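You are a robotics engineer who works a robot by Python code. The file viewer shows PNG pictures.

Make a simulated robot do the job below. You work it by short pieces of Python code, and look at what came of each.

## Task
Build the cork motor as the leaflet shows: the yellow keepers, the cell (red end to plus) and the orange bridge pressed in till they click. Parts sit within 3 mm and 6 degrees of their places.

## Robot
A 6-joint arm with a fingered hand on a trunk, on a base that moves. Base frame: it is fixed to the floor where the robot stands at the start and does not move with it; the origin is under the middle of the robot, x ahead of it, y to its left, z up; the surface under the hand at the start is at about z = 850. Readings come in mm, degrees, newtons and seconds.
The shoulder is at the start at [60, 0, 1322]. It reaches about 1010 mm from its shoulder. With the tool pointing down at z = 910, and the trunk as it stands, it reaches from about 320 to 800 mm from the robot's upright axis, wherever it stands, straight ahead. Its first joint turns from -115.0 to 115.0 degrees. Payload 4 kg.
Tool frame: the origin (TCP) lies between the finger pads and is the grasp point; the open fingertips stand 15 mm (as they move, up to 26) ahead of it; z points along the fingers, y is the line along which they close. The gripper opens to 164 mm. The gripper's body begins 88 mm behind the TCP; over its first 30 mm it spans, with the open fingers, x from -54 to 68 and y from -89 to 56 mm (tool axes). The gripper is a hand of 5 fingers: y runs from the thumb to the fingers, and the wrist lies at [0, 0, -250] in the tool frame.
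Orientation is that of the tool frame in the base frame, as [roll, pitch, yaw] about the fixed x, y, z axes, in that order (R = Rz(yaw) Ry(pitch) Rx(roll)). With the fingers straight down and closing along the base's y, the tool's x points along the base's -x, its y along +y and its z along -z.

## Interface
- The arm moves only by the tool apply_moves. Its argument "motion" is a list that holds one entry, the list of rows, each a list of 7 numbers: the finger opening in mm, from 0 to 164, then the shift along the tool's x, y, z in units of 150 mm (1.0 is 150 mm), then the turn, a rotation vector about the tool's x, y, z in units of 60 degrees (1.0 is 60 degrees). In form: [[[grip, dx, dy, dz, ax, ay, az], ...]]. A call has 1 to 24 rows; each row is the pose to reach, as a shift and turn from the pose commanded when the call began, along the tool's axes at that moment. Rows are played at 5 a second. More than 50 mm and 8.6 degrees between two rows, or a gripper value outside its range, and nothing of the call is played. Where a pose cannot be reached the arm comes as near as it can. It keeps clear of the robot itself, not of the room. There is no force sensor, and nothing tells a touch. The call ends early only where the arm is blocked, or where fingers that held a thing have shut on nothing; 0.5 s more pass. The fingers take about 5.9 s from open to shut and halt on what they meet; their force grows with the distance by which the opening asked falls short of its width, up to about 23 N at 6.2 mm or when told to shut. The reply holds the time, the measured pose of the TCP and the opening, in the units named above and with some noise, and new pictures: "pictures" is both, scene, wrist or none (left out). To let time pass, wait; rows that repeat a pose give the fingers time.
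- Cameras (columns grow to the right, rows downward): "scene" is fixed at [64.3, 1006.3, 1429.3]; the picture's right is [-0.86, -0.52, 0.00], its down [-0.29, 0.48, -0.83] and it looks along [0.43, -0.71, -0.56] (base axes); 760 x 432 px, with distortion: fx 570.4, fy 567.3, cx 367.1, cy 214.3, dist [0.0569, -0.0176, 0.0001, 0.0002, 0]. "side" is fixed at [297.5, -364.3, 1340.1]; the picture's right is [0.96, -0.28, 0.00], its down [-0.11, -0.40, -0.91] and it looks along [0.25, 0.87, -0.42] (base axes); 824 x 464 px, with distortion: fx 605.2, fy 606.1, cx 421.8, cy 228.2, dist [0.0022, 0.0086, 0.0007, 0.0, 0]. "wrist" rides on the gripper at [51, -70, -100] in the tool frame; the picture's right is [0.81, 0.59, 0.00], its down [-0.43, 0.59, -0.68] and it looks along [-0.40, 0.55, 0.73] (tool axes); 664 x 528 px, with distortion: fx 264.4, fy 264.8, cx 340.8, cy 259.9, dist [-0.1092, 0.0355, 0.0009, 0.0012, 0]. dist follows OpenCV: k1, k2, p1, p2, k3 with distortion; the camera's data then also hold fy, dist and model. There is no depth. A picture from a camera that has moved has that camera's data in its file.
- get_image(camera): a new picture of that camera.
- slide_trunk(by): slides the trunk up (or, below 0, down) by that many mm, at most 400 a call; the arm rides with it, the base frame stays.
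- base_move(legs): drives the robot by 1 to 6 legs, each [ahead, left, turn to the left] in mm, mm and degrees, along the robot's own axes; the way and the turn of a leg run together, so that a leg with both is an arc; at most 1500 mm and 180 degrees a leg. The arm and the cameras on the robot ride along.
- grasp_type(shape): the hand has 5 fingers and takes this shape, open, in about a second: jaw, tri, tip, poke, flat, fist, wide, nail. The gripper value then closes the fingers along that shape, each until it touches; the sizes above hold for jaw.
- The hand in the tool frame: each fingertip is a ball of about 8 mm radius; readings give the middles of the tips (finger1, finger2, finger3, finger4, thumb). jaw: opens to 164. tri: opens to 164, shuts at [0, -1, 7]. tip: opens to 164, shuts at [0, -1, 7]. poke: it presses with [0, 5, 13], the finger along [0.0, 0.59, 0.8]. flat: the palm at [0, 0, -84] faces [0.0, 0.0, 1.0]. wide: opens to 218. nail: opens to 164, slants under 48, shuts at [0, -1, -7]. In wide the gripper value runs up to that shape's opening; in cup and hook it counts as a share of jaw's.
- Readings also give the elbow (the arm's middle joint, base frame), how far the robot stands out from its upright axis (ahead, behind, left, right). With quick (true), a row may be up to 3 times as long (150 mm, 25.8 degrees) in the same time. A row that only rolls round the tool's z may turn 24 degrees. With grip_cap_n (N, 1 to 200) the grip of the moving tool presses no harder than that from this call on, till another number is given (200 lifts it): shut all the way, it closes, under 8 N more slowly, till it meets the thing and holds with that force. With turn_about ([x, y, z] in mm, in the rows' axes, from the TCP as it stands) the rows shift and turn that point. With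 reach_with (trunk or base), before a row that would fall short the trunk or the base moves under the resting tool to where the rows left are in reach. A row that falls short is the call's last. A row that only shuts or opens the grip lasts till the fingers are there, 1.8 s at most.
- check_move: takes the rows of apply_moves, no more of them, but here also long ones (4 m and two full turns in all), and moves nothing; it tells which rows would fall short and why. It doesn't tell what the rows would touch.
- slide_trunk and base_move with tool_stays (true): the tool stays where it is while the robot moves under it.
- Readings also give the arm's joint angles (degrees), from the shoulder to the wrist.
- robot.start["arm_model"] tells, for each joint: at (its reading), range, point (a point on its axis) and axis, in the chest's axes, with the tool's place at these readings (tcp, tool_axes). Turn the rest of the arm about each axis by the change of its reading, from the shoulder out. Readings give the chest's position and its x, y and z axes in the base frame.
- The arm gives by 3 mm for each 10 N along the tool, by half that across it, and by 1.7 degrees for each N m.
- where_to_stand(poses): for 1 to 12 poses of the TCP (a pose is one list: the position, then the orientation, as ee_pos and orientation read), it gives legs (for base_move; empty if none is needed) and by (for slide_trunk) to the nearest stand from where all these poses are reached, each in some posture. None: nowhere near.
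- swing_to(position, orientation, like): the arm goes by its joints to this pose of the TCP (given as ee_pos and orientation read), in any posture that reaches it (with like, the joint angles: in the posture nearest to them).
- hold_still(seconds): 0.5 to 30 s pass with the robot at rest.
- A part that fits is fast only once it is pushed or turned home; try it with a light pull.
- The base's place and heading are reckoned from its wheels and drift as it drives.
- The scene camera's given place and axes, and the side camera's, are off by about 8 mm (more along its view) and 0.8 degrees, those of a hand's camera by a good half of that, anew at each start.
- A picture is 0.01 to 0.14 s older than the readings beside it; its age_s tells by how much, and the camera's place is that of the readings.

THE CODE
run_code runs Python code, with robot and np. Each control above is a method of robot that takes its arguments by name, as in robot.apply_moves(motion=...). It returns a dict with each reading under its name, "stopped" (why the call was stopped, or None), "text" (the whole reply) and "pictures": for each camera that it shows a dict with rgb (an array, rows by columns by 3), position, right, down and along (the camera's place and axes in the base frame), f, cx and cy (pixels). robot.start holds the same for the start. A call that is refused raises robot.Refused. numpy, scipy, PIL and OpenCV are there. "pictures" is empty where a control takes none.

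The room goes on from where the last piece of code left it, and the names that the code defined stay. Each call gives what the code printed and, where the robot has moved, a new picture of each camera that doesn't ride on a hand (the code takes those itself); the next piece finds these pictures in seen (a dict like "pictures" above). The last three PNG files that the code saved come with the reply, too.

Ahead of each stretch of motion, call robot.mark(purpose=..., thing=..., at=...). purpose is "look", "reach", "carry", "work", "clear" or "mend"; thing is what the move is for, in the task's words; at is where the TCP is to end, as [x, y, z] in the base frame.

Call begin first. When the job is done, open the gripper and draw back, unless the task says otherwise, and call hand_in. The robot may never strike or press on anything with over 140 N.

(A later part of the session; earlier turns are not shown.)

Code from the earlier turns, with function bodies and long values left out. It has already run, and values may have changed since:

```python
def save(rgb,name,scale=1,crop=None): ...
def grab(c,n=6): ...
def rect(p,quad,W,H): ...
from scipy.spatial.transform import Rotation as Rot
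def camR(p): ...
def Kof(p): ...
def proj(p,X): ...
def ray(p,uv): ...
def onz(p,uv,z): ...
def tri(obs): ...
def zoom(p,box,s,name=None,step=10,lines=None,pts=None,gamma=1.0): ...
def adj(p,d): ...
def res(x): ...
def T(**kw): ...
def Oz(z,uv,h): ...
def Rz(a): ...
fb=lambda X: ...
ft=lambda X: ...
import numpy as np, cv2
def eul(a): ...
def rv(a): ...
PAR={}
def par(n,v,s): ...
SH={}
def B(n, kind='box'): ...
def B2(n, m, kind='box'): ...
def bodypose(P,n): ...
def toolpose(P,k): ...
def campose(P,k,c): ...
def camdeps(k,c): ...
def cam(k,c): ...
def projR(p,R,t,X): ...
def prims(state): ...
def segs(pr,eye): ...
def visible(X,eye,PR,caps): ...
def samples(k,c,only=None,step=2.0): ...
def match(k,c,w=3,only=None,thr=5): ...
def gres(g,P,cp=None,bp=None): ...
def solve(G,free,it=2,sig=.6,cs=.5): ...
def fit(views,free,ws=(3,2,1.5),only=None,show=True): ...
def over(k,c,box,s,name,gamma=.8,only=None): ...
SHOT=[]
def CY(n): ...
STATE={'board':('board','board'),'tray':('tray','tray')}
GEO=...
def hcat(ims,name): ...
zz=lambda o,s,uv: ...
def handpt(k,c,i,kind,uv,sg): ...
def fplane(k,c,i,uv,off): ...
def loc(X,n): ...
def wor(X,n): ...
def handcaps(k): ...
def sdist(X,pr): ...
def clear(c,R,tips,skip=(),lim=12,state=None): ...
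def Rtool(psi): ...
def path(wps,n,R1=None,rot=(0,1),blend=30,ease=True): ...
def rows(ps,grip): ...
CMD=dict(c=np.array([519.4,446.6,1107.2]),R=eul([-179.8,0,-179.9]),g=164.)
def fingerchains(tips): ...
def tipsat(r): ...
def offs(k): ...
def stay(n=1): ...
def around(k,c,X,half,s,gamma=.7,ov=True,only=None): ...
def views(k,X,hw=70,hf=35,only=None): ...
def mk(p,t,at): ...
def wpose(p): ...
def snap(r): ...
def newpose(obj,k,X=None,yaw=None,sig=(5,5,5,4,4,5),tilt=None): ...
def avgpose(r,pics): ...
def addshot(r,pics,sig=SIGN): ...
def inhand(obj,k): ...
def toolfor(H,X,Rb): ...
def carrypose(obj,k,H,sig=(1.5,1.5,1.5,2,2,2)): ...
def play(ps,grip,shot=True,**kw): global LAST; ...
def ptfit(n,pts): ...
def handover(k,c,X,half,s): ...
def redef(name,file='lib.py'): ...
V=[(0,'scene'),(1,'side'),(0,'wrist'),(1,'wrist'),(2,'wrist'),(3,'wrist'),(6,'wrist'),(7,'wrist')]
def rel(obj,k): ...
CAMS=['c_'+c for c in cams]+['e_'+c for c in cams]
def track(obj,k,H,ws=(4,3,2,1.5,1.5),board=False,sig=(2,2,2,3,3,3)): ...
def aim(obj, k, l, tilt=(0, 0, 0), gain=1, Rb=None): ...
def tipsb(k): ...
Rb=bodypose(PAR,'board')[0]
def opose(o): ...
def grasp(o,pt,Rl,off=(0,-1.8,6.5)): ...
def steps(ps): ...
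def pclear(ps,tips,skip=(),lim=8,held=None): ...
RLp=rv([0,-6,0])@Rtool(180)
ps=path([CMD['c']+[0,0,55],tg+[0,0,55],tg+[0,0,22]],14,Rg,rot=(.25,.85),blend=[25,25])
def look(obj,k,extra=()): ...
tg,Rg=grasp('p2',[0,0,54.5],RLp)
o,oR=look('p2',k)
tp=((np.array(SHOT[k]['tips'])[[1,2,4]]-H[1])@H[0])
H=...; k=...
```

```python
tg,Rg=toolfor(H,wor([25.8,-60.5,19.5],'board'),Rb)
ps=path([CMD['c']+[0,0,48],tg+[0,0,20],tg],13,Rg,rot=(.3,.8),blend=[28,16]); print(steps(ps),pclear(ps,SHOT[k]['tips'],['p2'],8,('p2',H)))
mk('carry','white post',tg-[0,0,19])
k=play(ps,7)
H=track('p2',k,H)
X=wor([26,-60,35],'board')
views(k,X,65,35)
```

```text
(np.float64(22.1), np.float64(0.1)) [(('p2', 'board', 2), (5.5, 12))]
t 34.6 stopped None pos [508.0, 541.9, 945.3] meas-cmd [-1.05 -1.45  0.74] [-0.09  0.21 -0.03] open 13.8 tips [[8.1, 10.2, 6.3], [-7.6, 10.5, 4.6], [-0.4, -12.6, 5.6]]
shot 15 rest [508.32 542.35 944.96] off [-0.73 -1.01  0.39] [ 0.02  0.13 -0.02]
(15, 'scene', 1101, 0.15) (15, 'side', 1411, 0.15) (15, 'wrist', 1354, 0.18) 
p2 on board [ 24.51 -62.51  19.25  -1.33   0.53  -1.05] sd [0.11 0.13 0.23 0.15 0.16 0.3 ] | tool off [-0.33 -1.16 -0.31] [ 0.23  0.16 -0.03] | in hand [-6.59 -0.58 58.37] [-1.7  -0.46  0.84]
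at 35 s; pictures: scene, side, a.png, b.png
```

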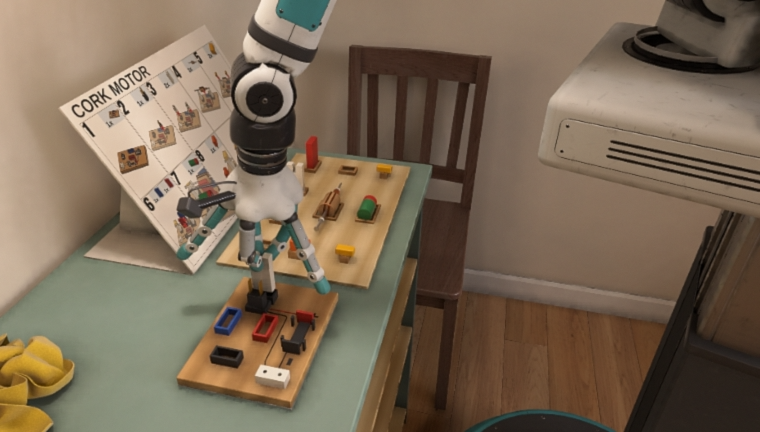

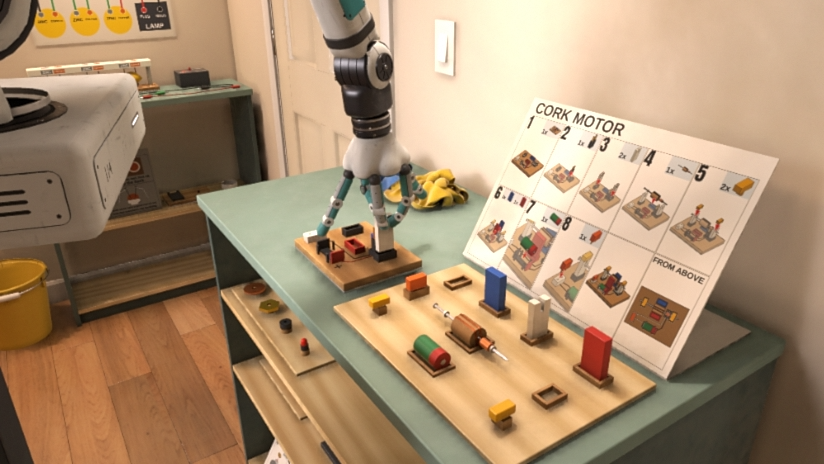

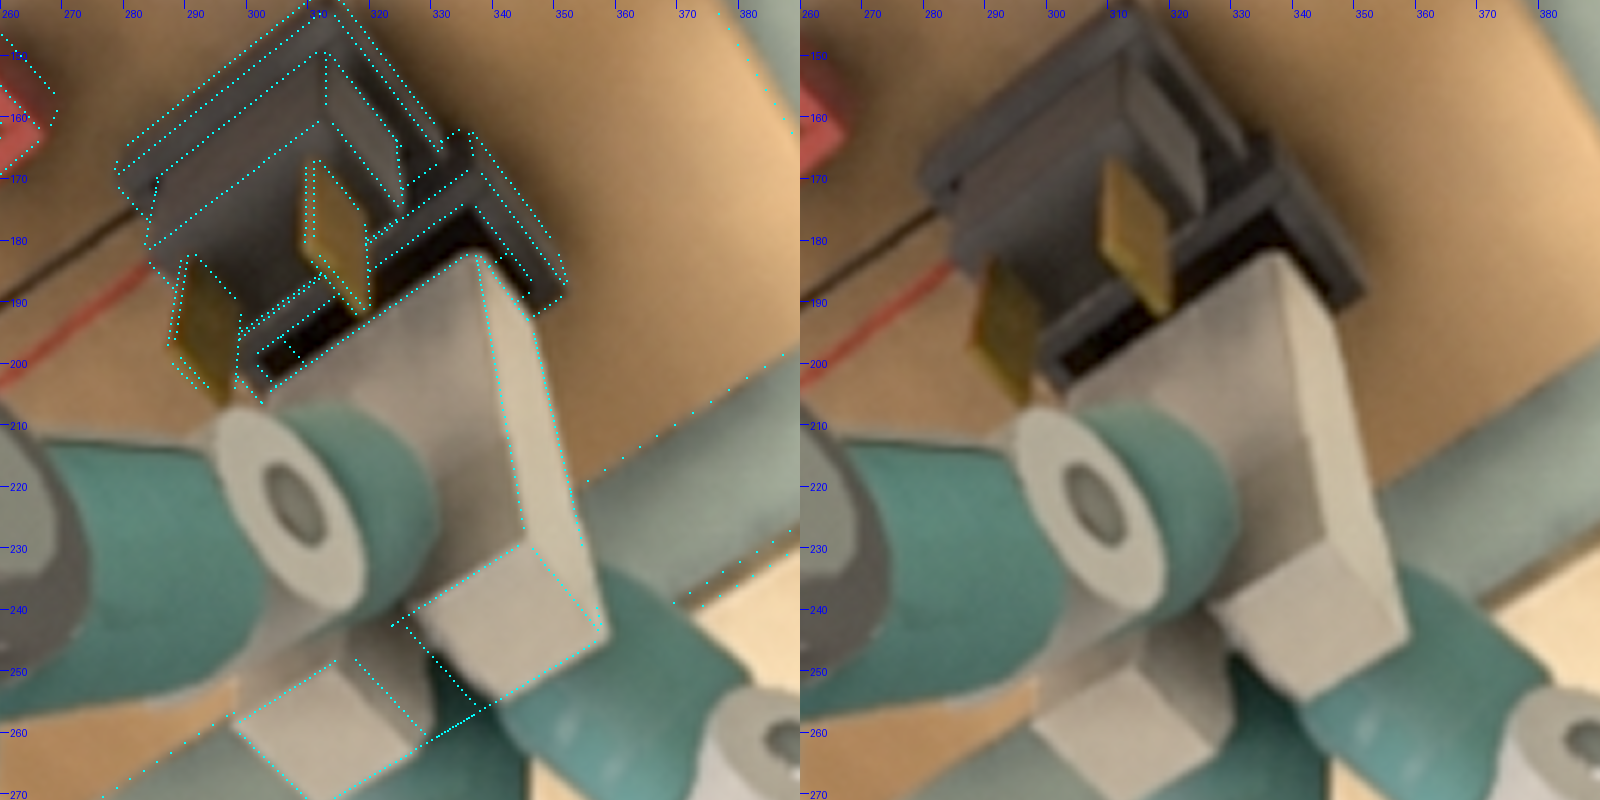

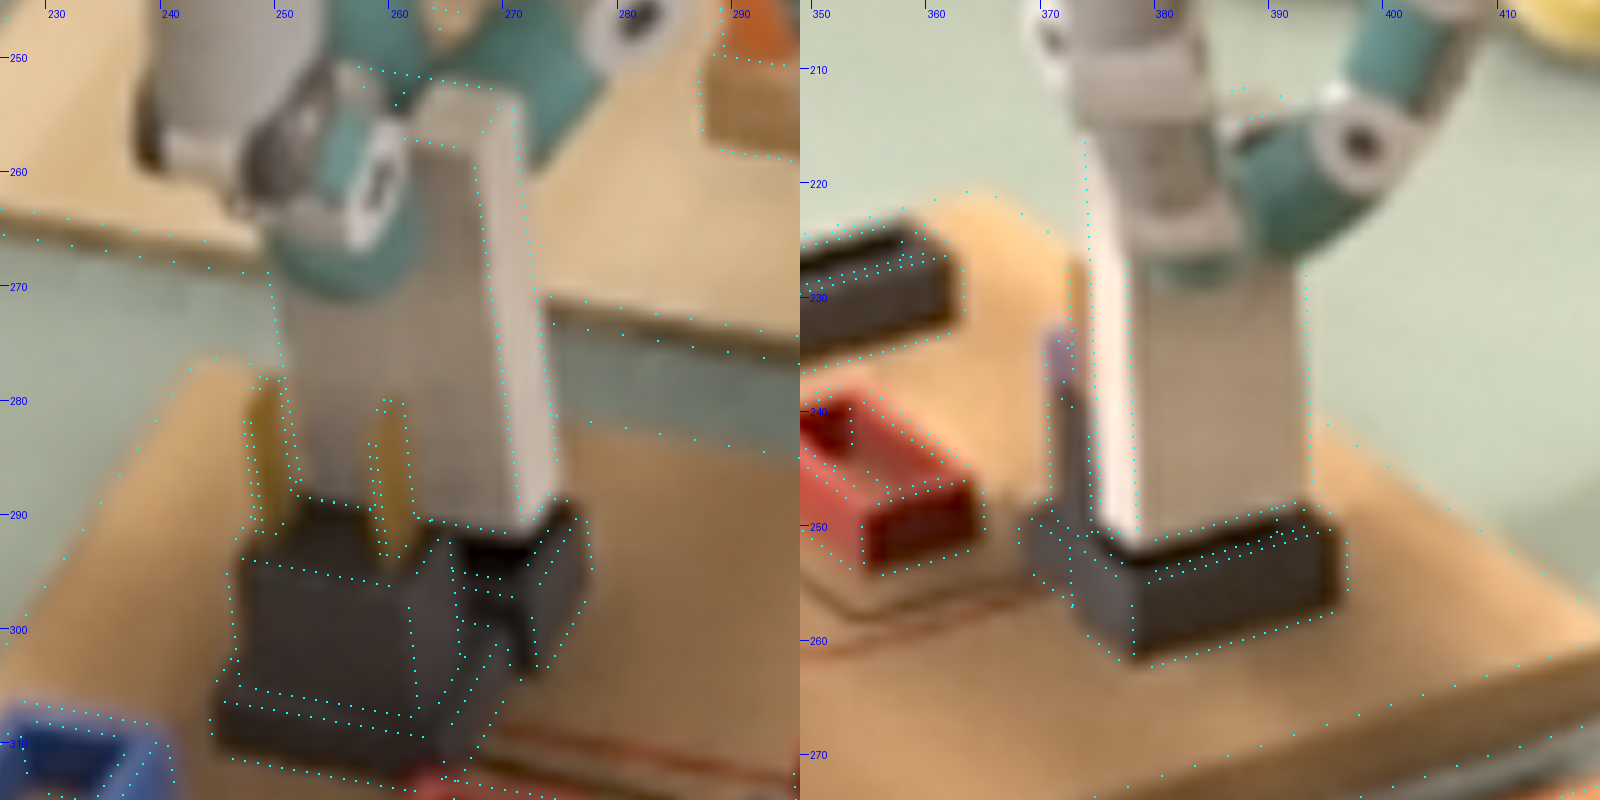

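```python
par('slot',[5.1,47.8,8.3],[.5,1,1])
SH['post']=[SH['post'][0],('box',['post','slot'],lambda P:([0,0,(P['post'][2]-3.5+P['slot'][1])/2],[P['slot'][0]/2,P['post'][1]/2,(P['post'][2]-3.5-P['slot'][1])/2],0)),('box',['post','slot'],lambda P:([0,0,P['post'][2]-.15],[P['slot'][2]/2,P['post'][1]/2-.01,.15],0))]
def refit(extra=(),show=(),ws=(2,1.5,1.5)):
    vs=list(dict.fromkeys(V+list(extra))); ks=sorted({a for a,c in vs}); ns=['n%d'%a for a in ks if (a,'wrist') in vs]
    ps_=list(dict.fromkeys([p for a in ks for s,p in SHOT[a]['state'].values()]))
    sd=fit(vs,CAMS+GEO+ns+ps_+['dip'],ws=ws,show=False)
    for m in show: print(m,PAR[m],sd[m])
V+=[(12,'wrist'),(15,'wrist'),(15,'scene'),(15,'side'),(11,'wrist')]
refit(show=CAMS+['board','tray','post','slot','sR','sL','spost','brush_11','n15','n12'])
print(rel('p2',15),rel('brush',15))
H=inhand('p2',k)
c_,R_=aim('p2',k,[*PAR['sR'],15.3])
k=play(path([c_],3,R_),7)
H=track('p2',k,H)
views(k,X-[0,0,15],45,25)
```

```text
c_scene [-5.29 -2.86 -0.53 -0.04  0.82 -0.17] [1.   0.7  1.02 0.04 0.06 0.05]
c_side [ 3.28 -4.1   6.57  0.16  0.67  0.6 ] [0.97 0.64 0.94 0.04 0.06 0.04]
c_wrist [ 6.01  0.16 -6.4  -0.08 -0.02 -0.29] [0.25 0.32 0.31 0.04 0.06 0.05]
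e_scene [-0.56] [0.06]
e_side [-0.59] [0.05]
e_wrist [-0.52] [0.03]
board [467.13 595.6  866.64  -0.01  -0.01  16.69] [0.35 0.35 0.37 0.03 0.03 0.07]
tray [576.36 284.72 856.38  -0.02  -0.02  17.11] [0.3  0.3  0.36 0.02 0.02 0.06]
post [29.68 11.61 62.24] [0.09 0.08 0.23]
slot [ 5.23 47.98  9.09] [0.28 0.52 0.11]
sR [ 25.56 -60.15] [0.08 0.1 ]
sL [25.62 59.91] [0.08 0.09]
spost [36.61 18.6  14.27  2.72] [0.07 0.04 0.07 0.02]
brush_11 [503.02 565.75 866.44   0.33   0.2   16.27] [0.34 0.37 0.47 0.47 0.24 0.41]
n15 [ 0.47 -0.36 -0.29  0.17  0.02  0.02] [0.28 0.28 0.22 0.05 0.05 0.04]
n12 [-0.03  0.38 -0.95  0.07  0.07 -0.08] [0.24 0.25 0.23 0.05 0.06 0.04]
[ 24.23 -62.39  19.37  -1.23   0.52  -1.13] [ 25.81 -38.9   -0.21   0.38   0.11  -0.42]
t 35.6 stopped None pos [508.9, 544.2, 941.5] meas-cmd [-0.67 -0.33  1.04] [0.12 0.11 0.2 ] open 13.8 tips [[8.1, 10.2, 6.3], [-7.6, 10.5, 4.6], [-0.4, -12.6, 5.6]]
shot 16 rest [509.75 544.34 940.78] off [ 0.18 -0.19  0.32] [0.2  0.   0.15]
(16, 'scene', 1108, 0.16) (16, 'side', 1401, 0.16) (16, 'wrist', 1373, 0.17) 
p2 on board [ 25.95 -60.39  15.14   0.06  -0.11  -0.09] sd [0.12 0.24 0.28 0.26 0.17 0.31] | tool off [ 0.11 -1.48  0.1 ] [0.39 0.   0.13] | in hand [-6.8  -0.41 58.41] [-0.11 -0.09  0.21]
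at 36 s; pictures: scene, side, a.png, b.png
```

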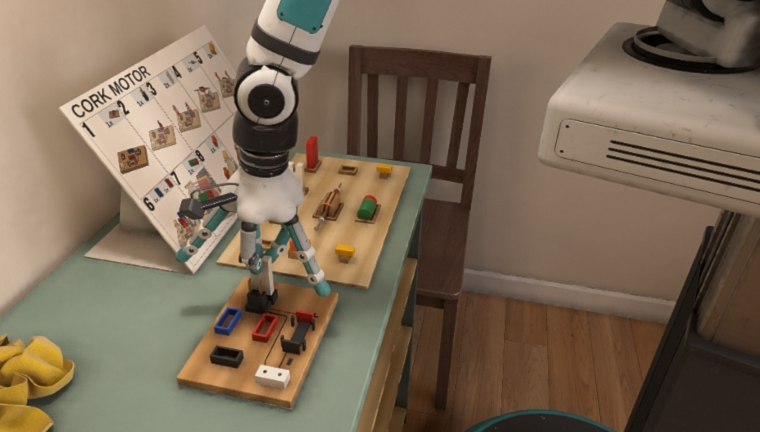

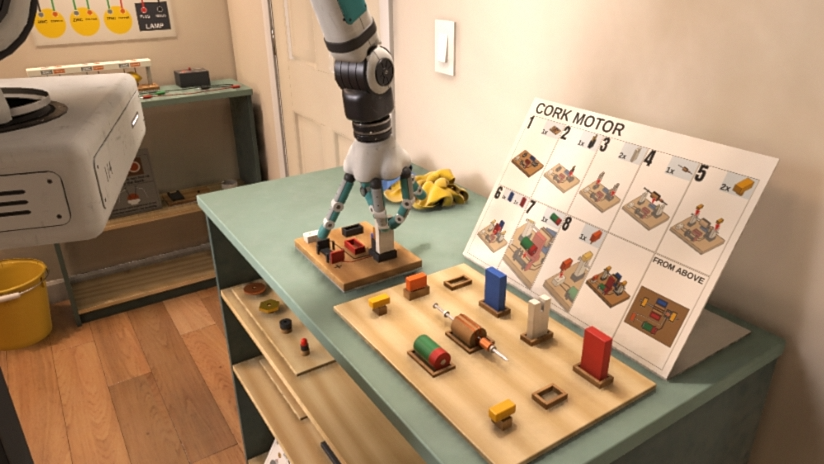

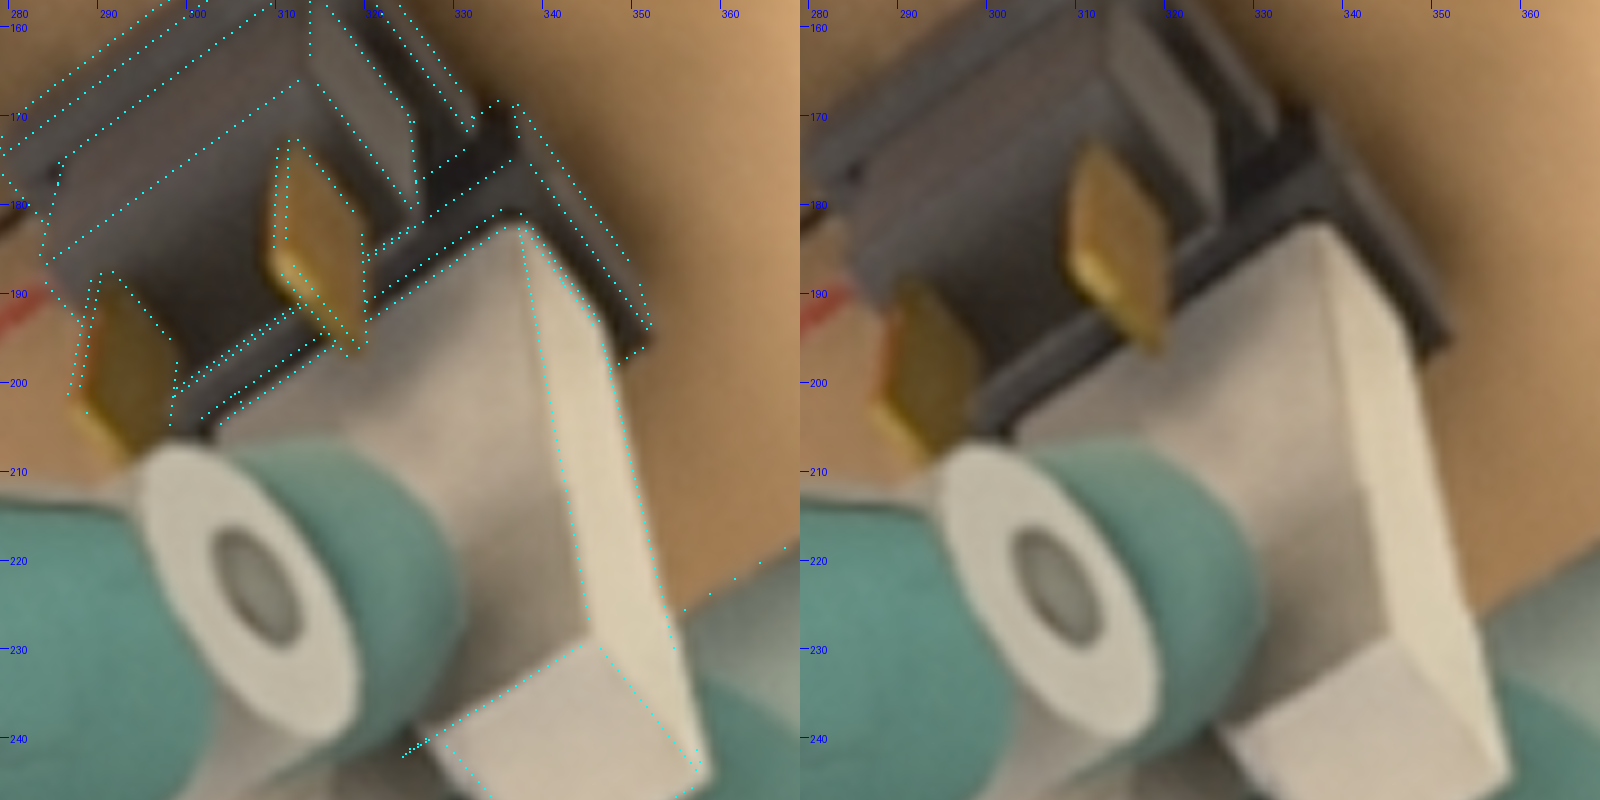

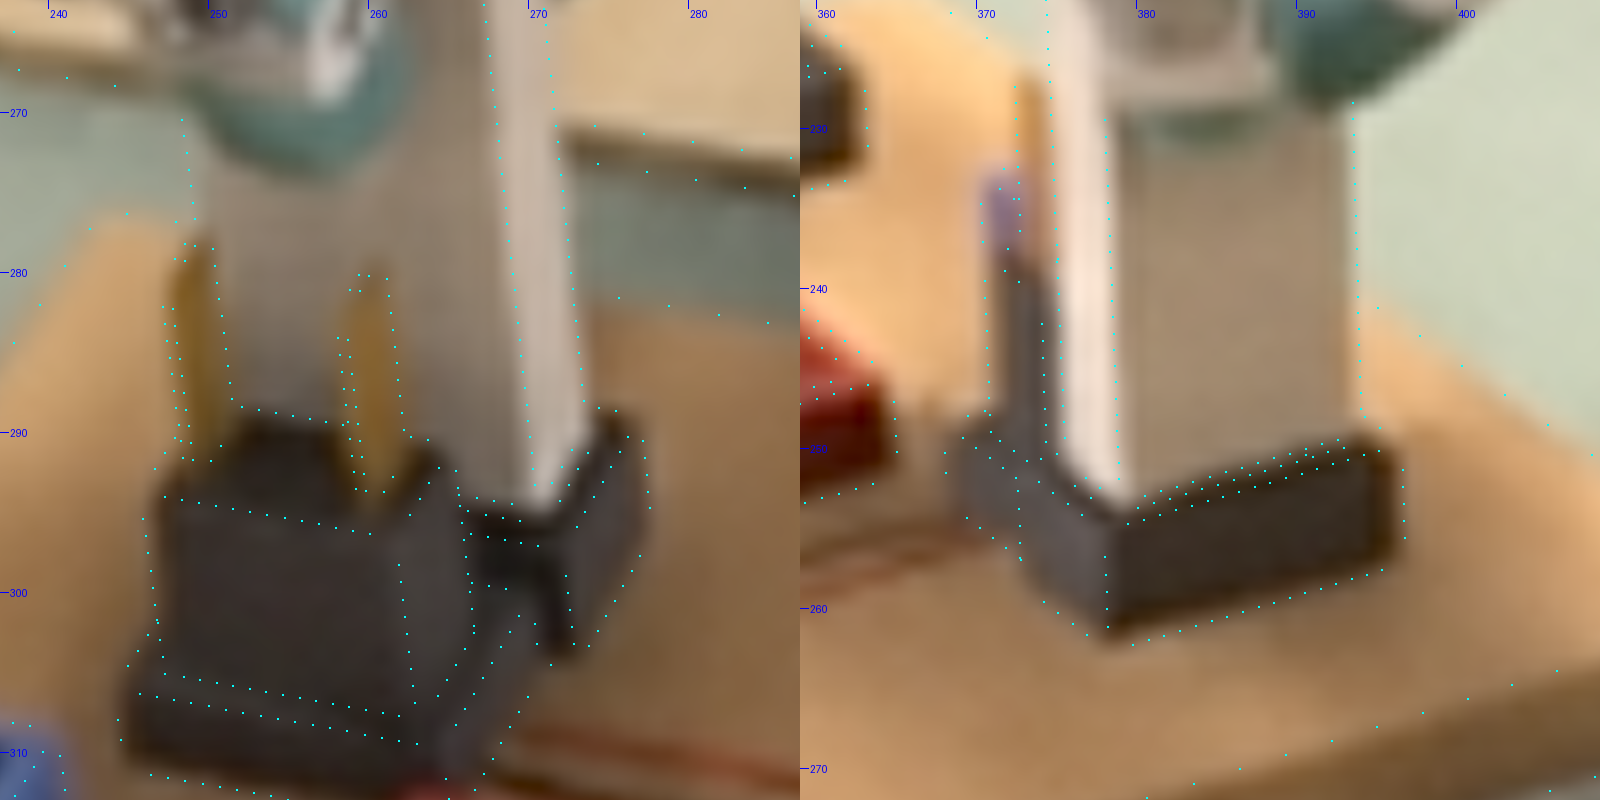

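```python
c1,R_=aim('p2',k,[*PAR['sR'],14.2],gain=0); c2,_=aim('p2',k,[*PAR['sR'],10],gain=0)
k=play([(c1,R_),((c1+c2)/2,R_),(c2,R_)],7)
H1=track('p2',k,H)
if rel('p2',k)[2]<12 and np.linalg.norm(H1[1]-H[1])<1.6:
    H=H1; c2,_=aim('p2',k,[*PAR['sR'],2.3],gain=0)
    play(path([c2],3),7,shot=False)
    mk('clear','white post',c2)
    k=play(stay(1),20)
    newpose('p2',k,wor([*PAR['sR'],0],'board'),tilt=(0,0)); track('p2',k,None); print(tipsb(k))
views(k,X,65,35)
```

```text
t 36.4 stopped None pos [507.5, 544.2, 934.9] meas-cmd [-1.63 -0.44 -0.42] [0.15 0.02 0.2 ] open 12.5 tips [[7.9, 11.2, 5.7], [-6.6, 10.3, 6.3], [-0.4, -12.6, 5.6]]
shot 17 rest [508.49 544.4  935.35] off [-0.64 -0.25  0.03] [ 0.16 -0.03  0.14]
(17, 'scene', 1106, 0.16) (17, 'side', 1401, 0.15) (17, 'wrist', 1375, 0.16) 
p2 on board [ 25.89 -59.9    9.86   0.05  -0.63  -0.13] sd [0.13 0.37 0.28 0.39 0.17 0.33] | tool off [-0.23 -1.25  0.24] [0.39 0.01 0.08] | in hand [-6.25 -0.31 58.76] [-0.03  0.52 -0.02]
t 37.3 stopped None pos [508.1, 543.2, 927.7] meas-cmd [-0.79 -1.1  -0.07] [0.12 0.11 0.2 ] open 12.2 tips [[7.9, 11.2, 5.7], [-6.1, 10.3, 4.7], [-0.4, -12.6, 5.6]]
t 38.6 stopped None pos [508.0, 543.2, 928.0] meas-cmd [-0.89 -1.1   0.23] [0.15 0.02 0.2 ] open 20.0 tips [[10.5, 14.4, 6.7], [-9.4, 12.8, 5.7], [0.7, -17.1, 5.9]]
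shot 18 rest [508.08 543.29 928.32] off [-0.81 -1.02  0.56] [ 0.18 -0.02  0.14]
(18, 'scene', 1103, 0.17) (18, 'side', 1389, 0.15) (18, 'wrist', 1340, 0.17) 
p2 on board [ 25.19 -60.24   0.55  -0.25   0.47   0.25] sd [0.18 0.46 0.27 0.46 0.21 0.32] | tool off [-0.49 -1.57 -0.03] [0.4  0.06 0.11] | in hand [-6.42 -0.38 60.24] 
[[121.91 -27.08  72.46]
 [ 36.06 -76.35  55.27]
 [ 16.14 -75.37  53.9 ]
 [-77.08 -32.83  51.08]
 [ 25.2  -45.19  55.84]]
at 39 s; pictures: scene, side, a.png, b.png
```

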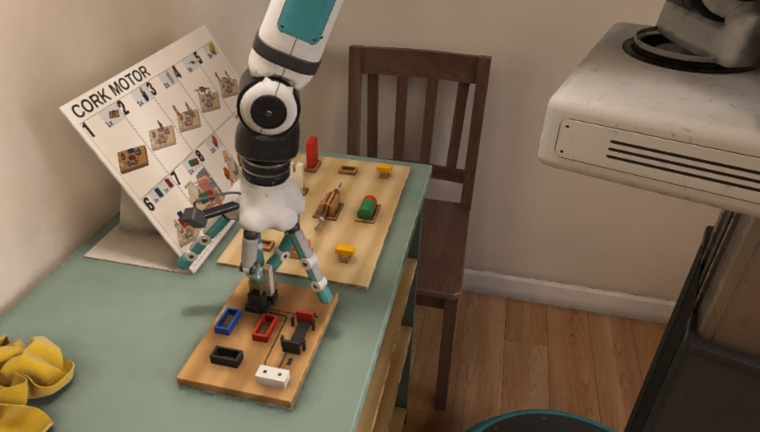

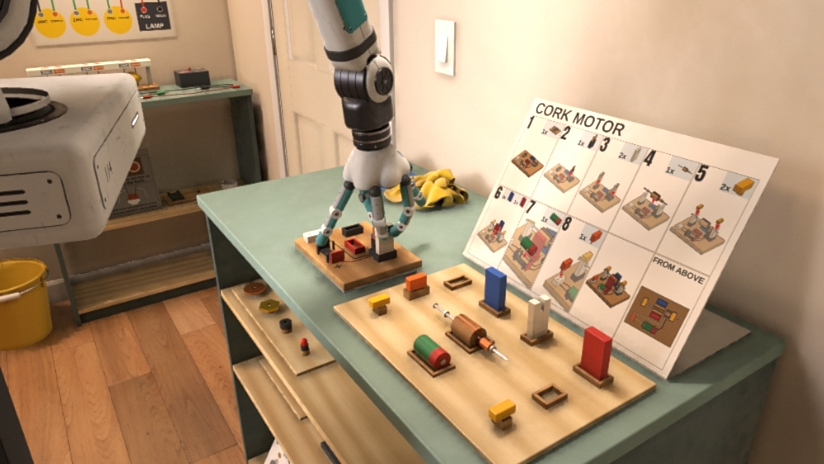

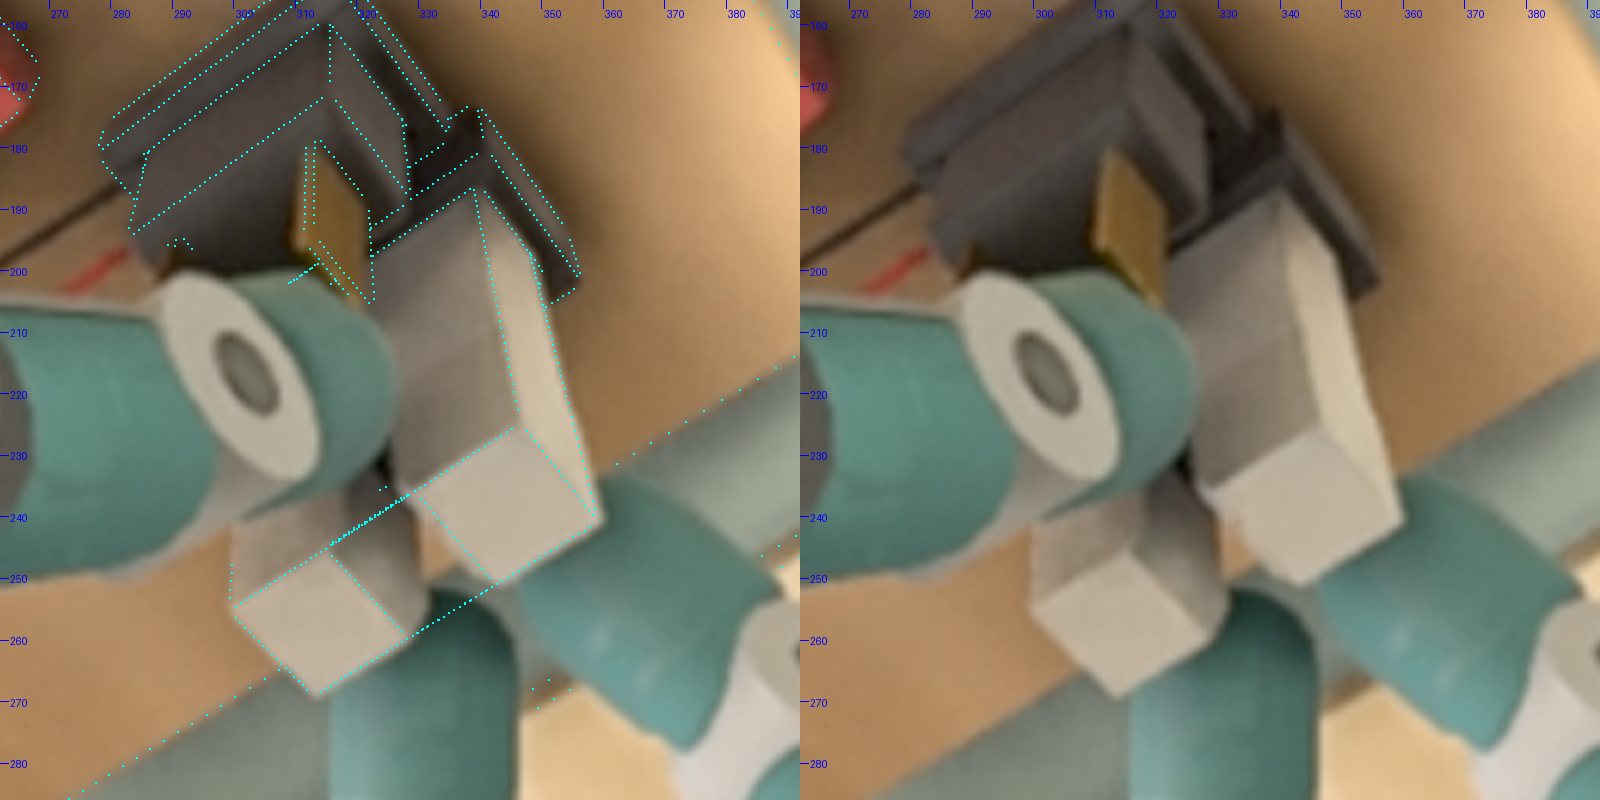

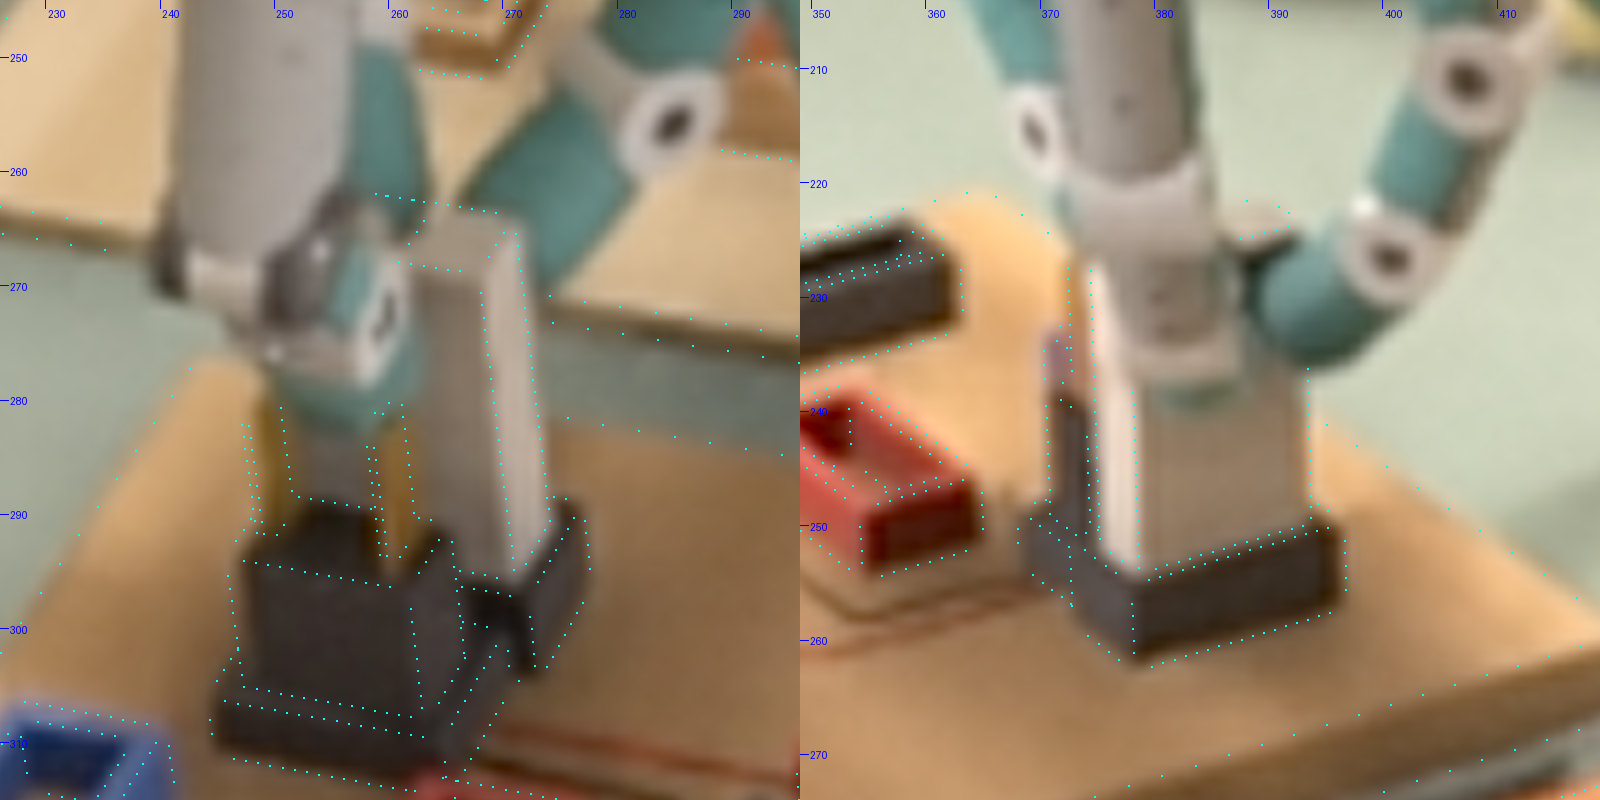

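```python
tg,Rg=grasp('p1',[0,0,52],RLp)
o=np.array([.8,-.8,-.5])
ps=path([CMD['c']+[0,0,38],tg-o+[0,0,45],tg-o],19,Rg,rot=(.25,.85),blend=[20,22]); pc=pclear(ps,tipsat(20.5)); print(steps(ps),pc)
assert min(d[0] for key,d in pc)>1 and steps(ps)[0]<49
mk('reach','white post',tg)
k=play(ps,[20,20]+[25]*17)
o,oR=look('p1',k); H=inhand('p1',k)
def tpart(k,H): return (np.array(SHOT[k]['tips'])[[1,2,4]]-H[1])@H[0]
print(tpart(k,H))
views(k,tg-[0,0,25],70,35)
```

```text
(np.float64(30.1), np.float64(0.2)) [((4, 'brush', 1), (-0.5, 0)), ((4, 'brush', 2), (0.3, 0)), ((1, 'p2', 0), (3.2, 0)), ((2, 'p1', 0), (3.4, 16)), ((1, 'p1', 0), (3.4, 17)), ((2, 'p2', 0), (3.8, 0)), ((1, 'p1', 2), (5.3, 17)), ((4, 'p2', 0), (5.5, 0)), ((4, 'p2', 1), (5.5, 0)), ((4, 'p2', 2), (5.5, 1)), ((2, 'p2', 2), (5.6, 1)), ((4, 'p1', 0), (5.7, 16)), ((4, 'p1', 2), (5.7, 17)), ((4, 'p1', 1), (5.7, 17)), ((2, 'p1', 2), (5.9, 16)), ((0, 'leaf'), (5.9, 18)), ((1, 'p2', 2), (6.0, 1)), ((1, 'p1', 1), (6.4, 17)), ((2, 'p2', 1), (6.5, 0)), ((2, 'p1', 1), (7.0, 17)), ((1, 'p2', 1), (7.2, 0))]
Traceback (most recent call last):
  File "code41", line 5, in <module>
    assert min(d[0] for key,d in pc)>1 and steps(ps)[0]<49
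           ^^^^^^^^^^^^^^^^^^^^^^^^^^^^^^^^^^^^^^^^^^^^^^^
AssertionError
at 39 s; pictures: none, as the robot has not moved
```

```python
mk('reach','white post',tg)
k=play(ps,[20,20]+[25]*17)
o,oR=look('p1',k); H=inhand('p1',k)
def tpart(k,H): return (np.array(SHOT[k]['tips'])[[1,2,4]]-H[1])@H[0]
print(tpart(k,H))
views(k,tg-[0,0,25],70,35)
```

```text
t 42.8 stopped None pos [655.0, 264.8, 915.1] meas-cmd [ 0.32 -1.12 -0.44] [-0.   -0.    0.28] open 24.0 tips [[11.8, 16.6, 7.5], [-12.4, 15.3, 6.7], [0.1, -18.8, 6.7]]
shot 19 rest [655.3  265.5  915.55] off [ 0.62 -0.42  0.01] [ 0.05 -0.04  0.29]
p1 [655.54 266.79 856.66  -0.25   0.1   17.  ] [0.11 0.09 0.1  0.1  0.12 0.23] tool off [ 1.23 -0.2  -0.02] [ 0.13 -0.11  0.26] n [ 0.61  0.22 -0.04  0.08 -0.07 -0.03]
[[ 12.44 -17.89  52.61]
 [-11.7  -16.62  50.75]
 [  0.67  17.49  52.3 ]]
at 43 s; pictures: scene, side, a.png, b.png
```

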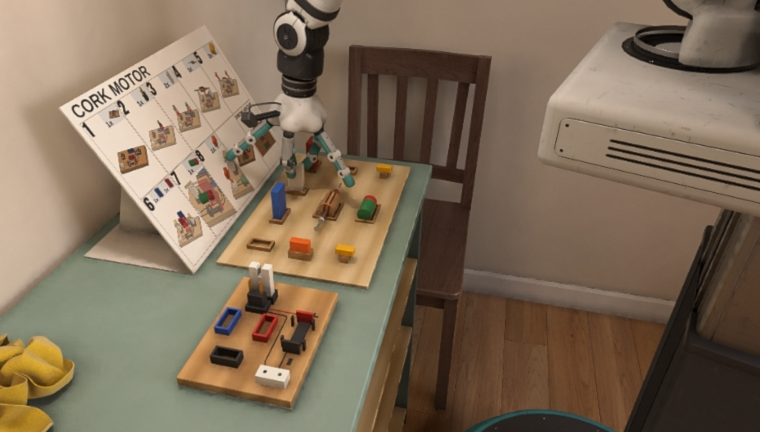

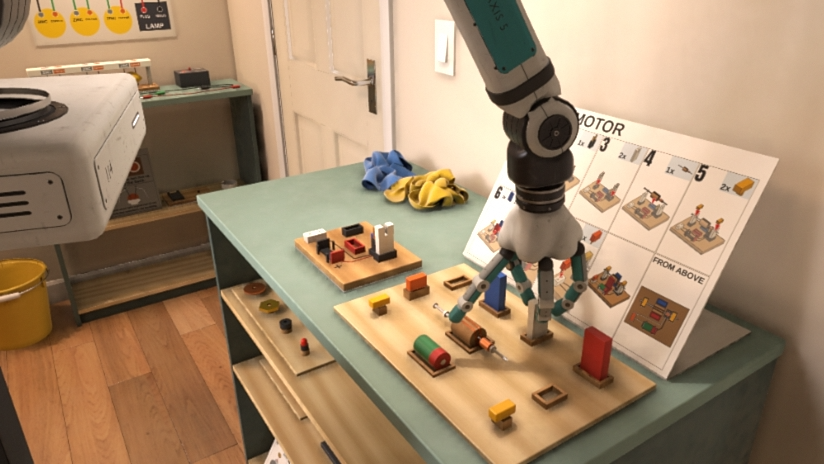

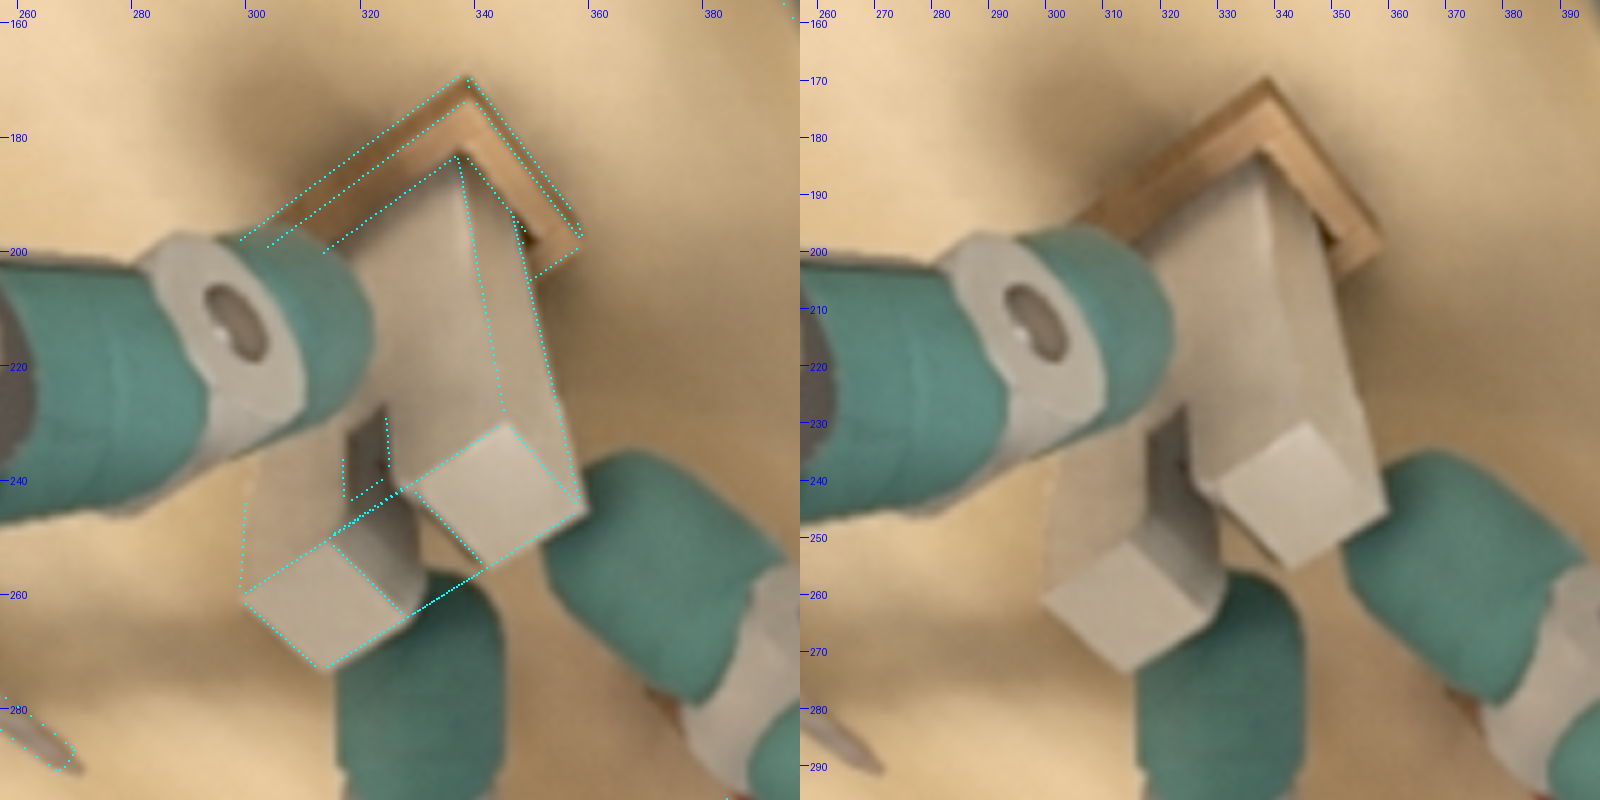

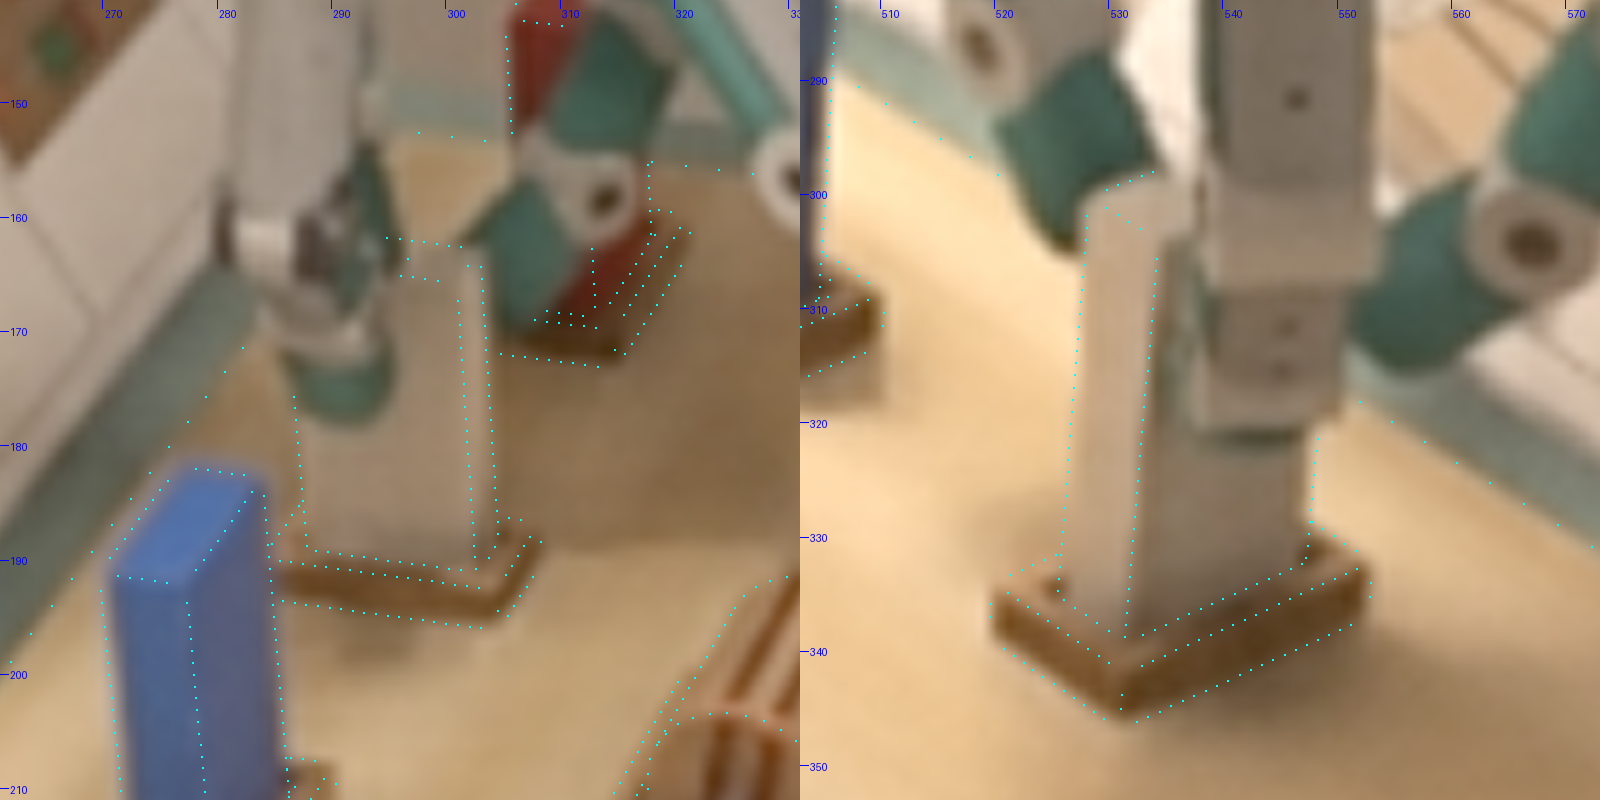

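```python
k=play(stay(1),7,grip_cap_n=8)
H=track('p1',k,None); print(tpart(k,H))
Rb=bodypose(PAR,'board')[0]
tg,Rg=toolfor(H,wor([*PAR['sL'],19],'board'),Rb); o=np.array([-.3,-1.2,0])
ps=path([CMD['c']+[0,0,92],tg+[0,0,64],tg-o],22,Rg,rot=(.3,.8),blend=[55,50]); pc=pclear(ps,SHOT[k]['tips'],['p1'],14,('p1',H)); print(steps(ps),pc)
assert min(d[0] for key,d in pc)>3 and steps(ps)[0]<49 and 10<SHOT[k]['r']['opening']<16
mk('carry','white post',tg-[0,0,19])
k=play(ps,7)
H=track('p1',k,H)
X=wor([26,60,35],'board')
views(k,X,65,35)
```

```text
t 44.1 stopped None pos [655.0, 264.8, 915.1] meas-cmd [ 0.32 -1.12 -0.44] [ 0.03 -0.1   0.28] open 12.9 tips [[7.0, 11.5, 6.2], [-7.4, 11.4, 6.9], [-0.7, -13.4, 6.1]]
shot 20 rest [655.28 265.49 915.55] off [ 0.6  -0.42  0.01] [ 0.06 -0.1   0.29]
(20, 'scene', 1331, 0.17) (20, 'side', 1371, 0.16) (20, 'wrist', 1034, 0.24) 
p1 on board [  86.12 -368.38   -8.46    0.76    0.14   -1.03] sd [0.14 0.41 0.29 0.43 0.18 0.38] | tool off [ 1.29 -0.19  0.07] [ 0.17 -0.13  0.29] | in hand [-6.18 -1.71 57.02] 
[[  7.85 -12.44  52.1 ]
 [ -6.38 -12.72  49.82]
 [ -0.44  12.25  51.08]]
(np.float64(37.3), np.float64(0.2)) [(('p1', 'board', 1), (4.7, 21)), ((0, 'leaf'), (8.8, 0))]
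t 49.0 stopped None pos [475.8, 658.4, 942.3] meas-cmd [ 0.82 -2.11 -0.7 ] [ 0.14  0.04 -0.1 ] open 11.8 tips [[7.7, 9.9, 6.2], [-7.6, 9.5, 6.3], [-0.7, -13.4, 6.1]]
shot 21 rest [476.56 659.28 941.88] off [ 1.57 -1.23 -1.12] [ 0.16 -0.   -0.12]
(21, 'scene', 1111, 0.19) (21, 'side', 1427, 0.15) (21, 'wrist', 675, 0.17) 
p1 on board [26.53 58.85 18.   -1.25  0.66  0.28] sd [0.13 0.13 0.23 0.15 0.17 0.3 ] | tool off [ 1.04 -1.49 -0.78] [ 0.2   0.05 -0.11] | in hand [-6.52 -1.11 57.21] [-1.39 -0.7  -0.55]
at 49 s; pictures: scene, side, a.png, b.png
```

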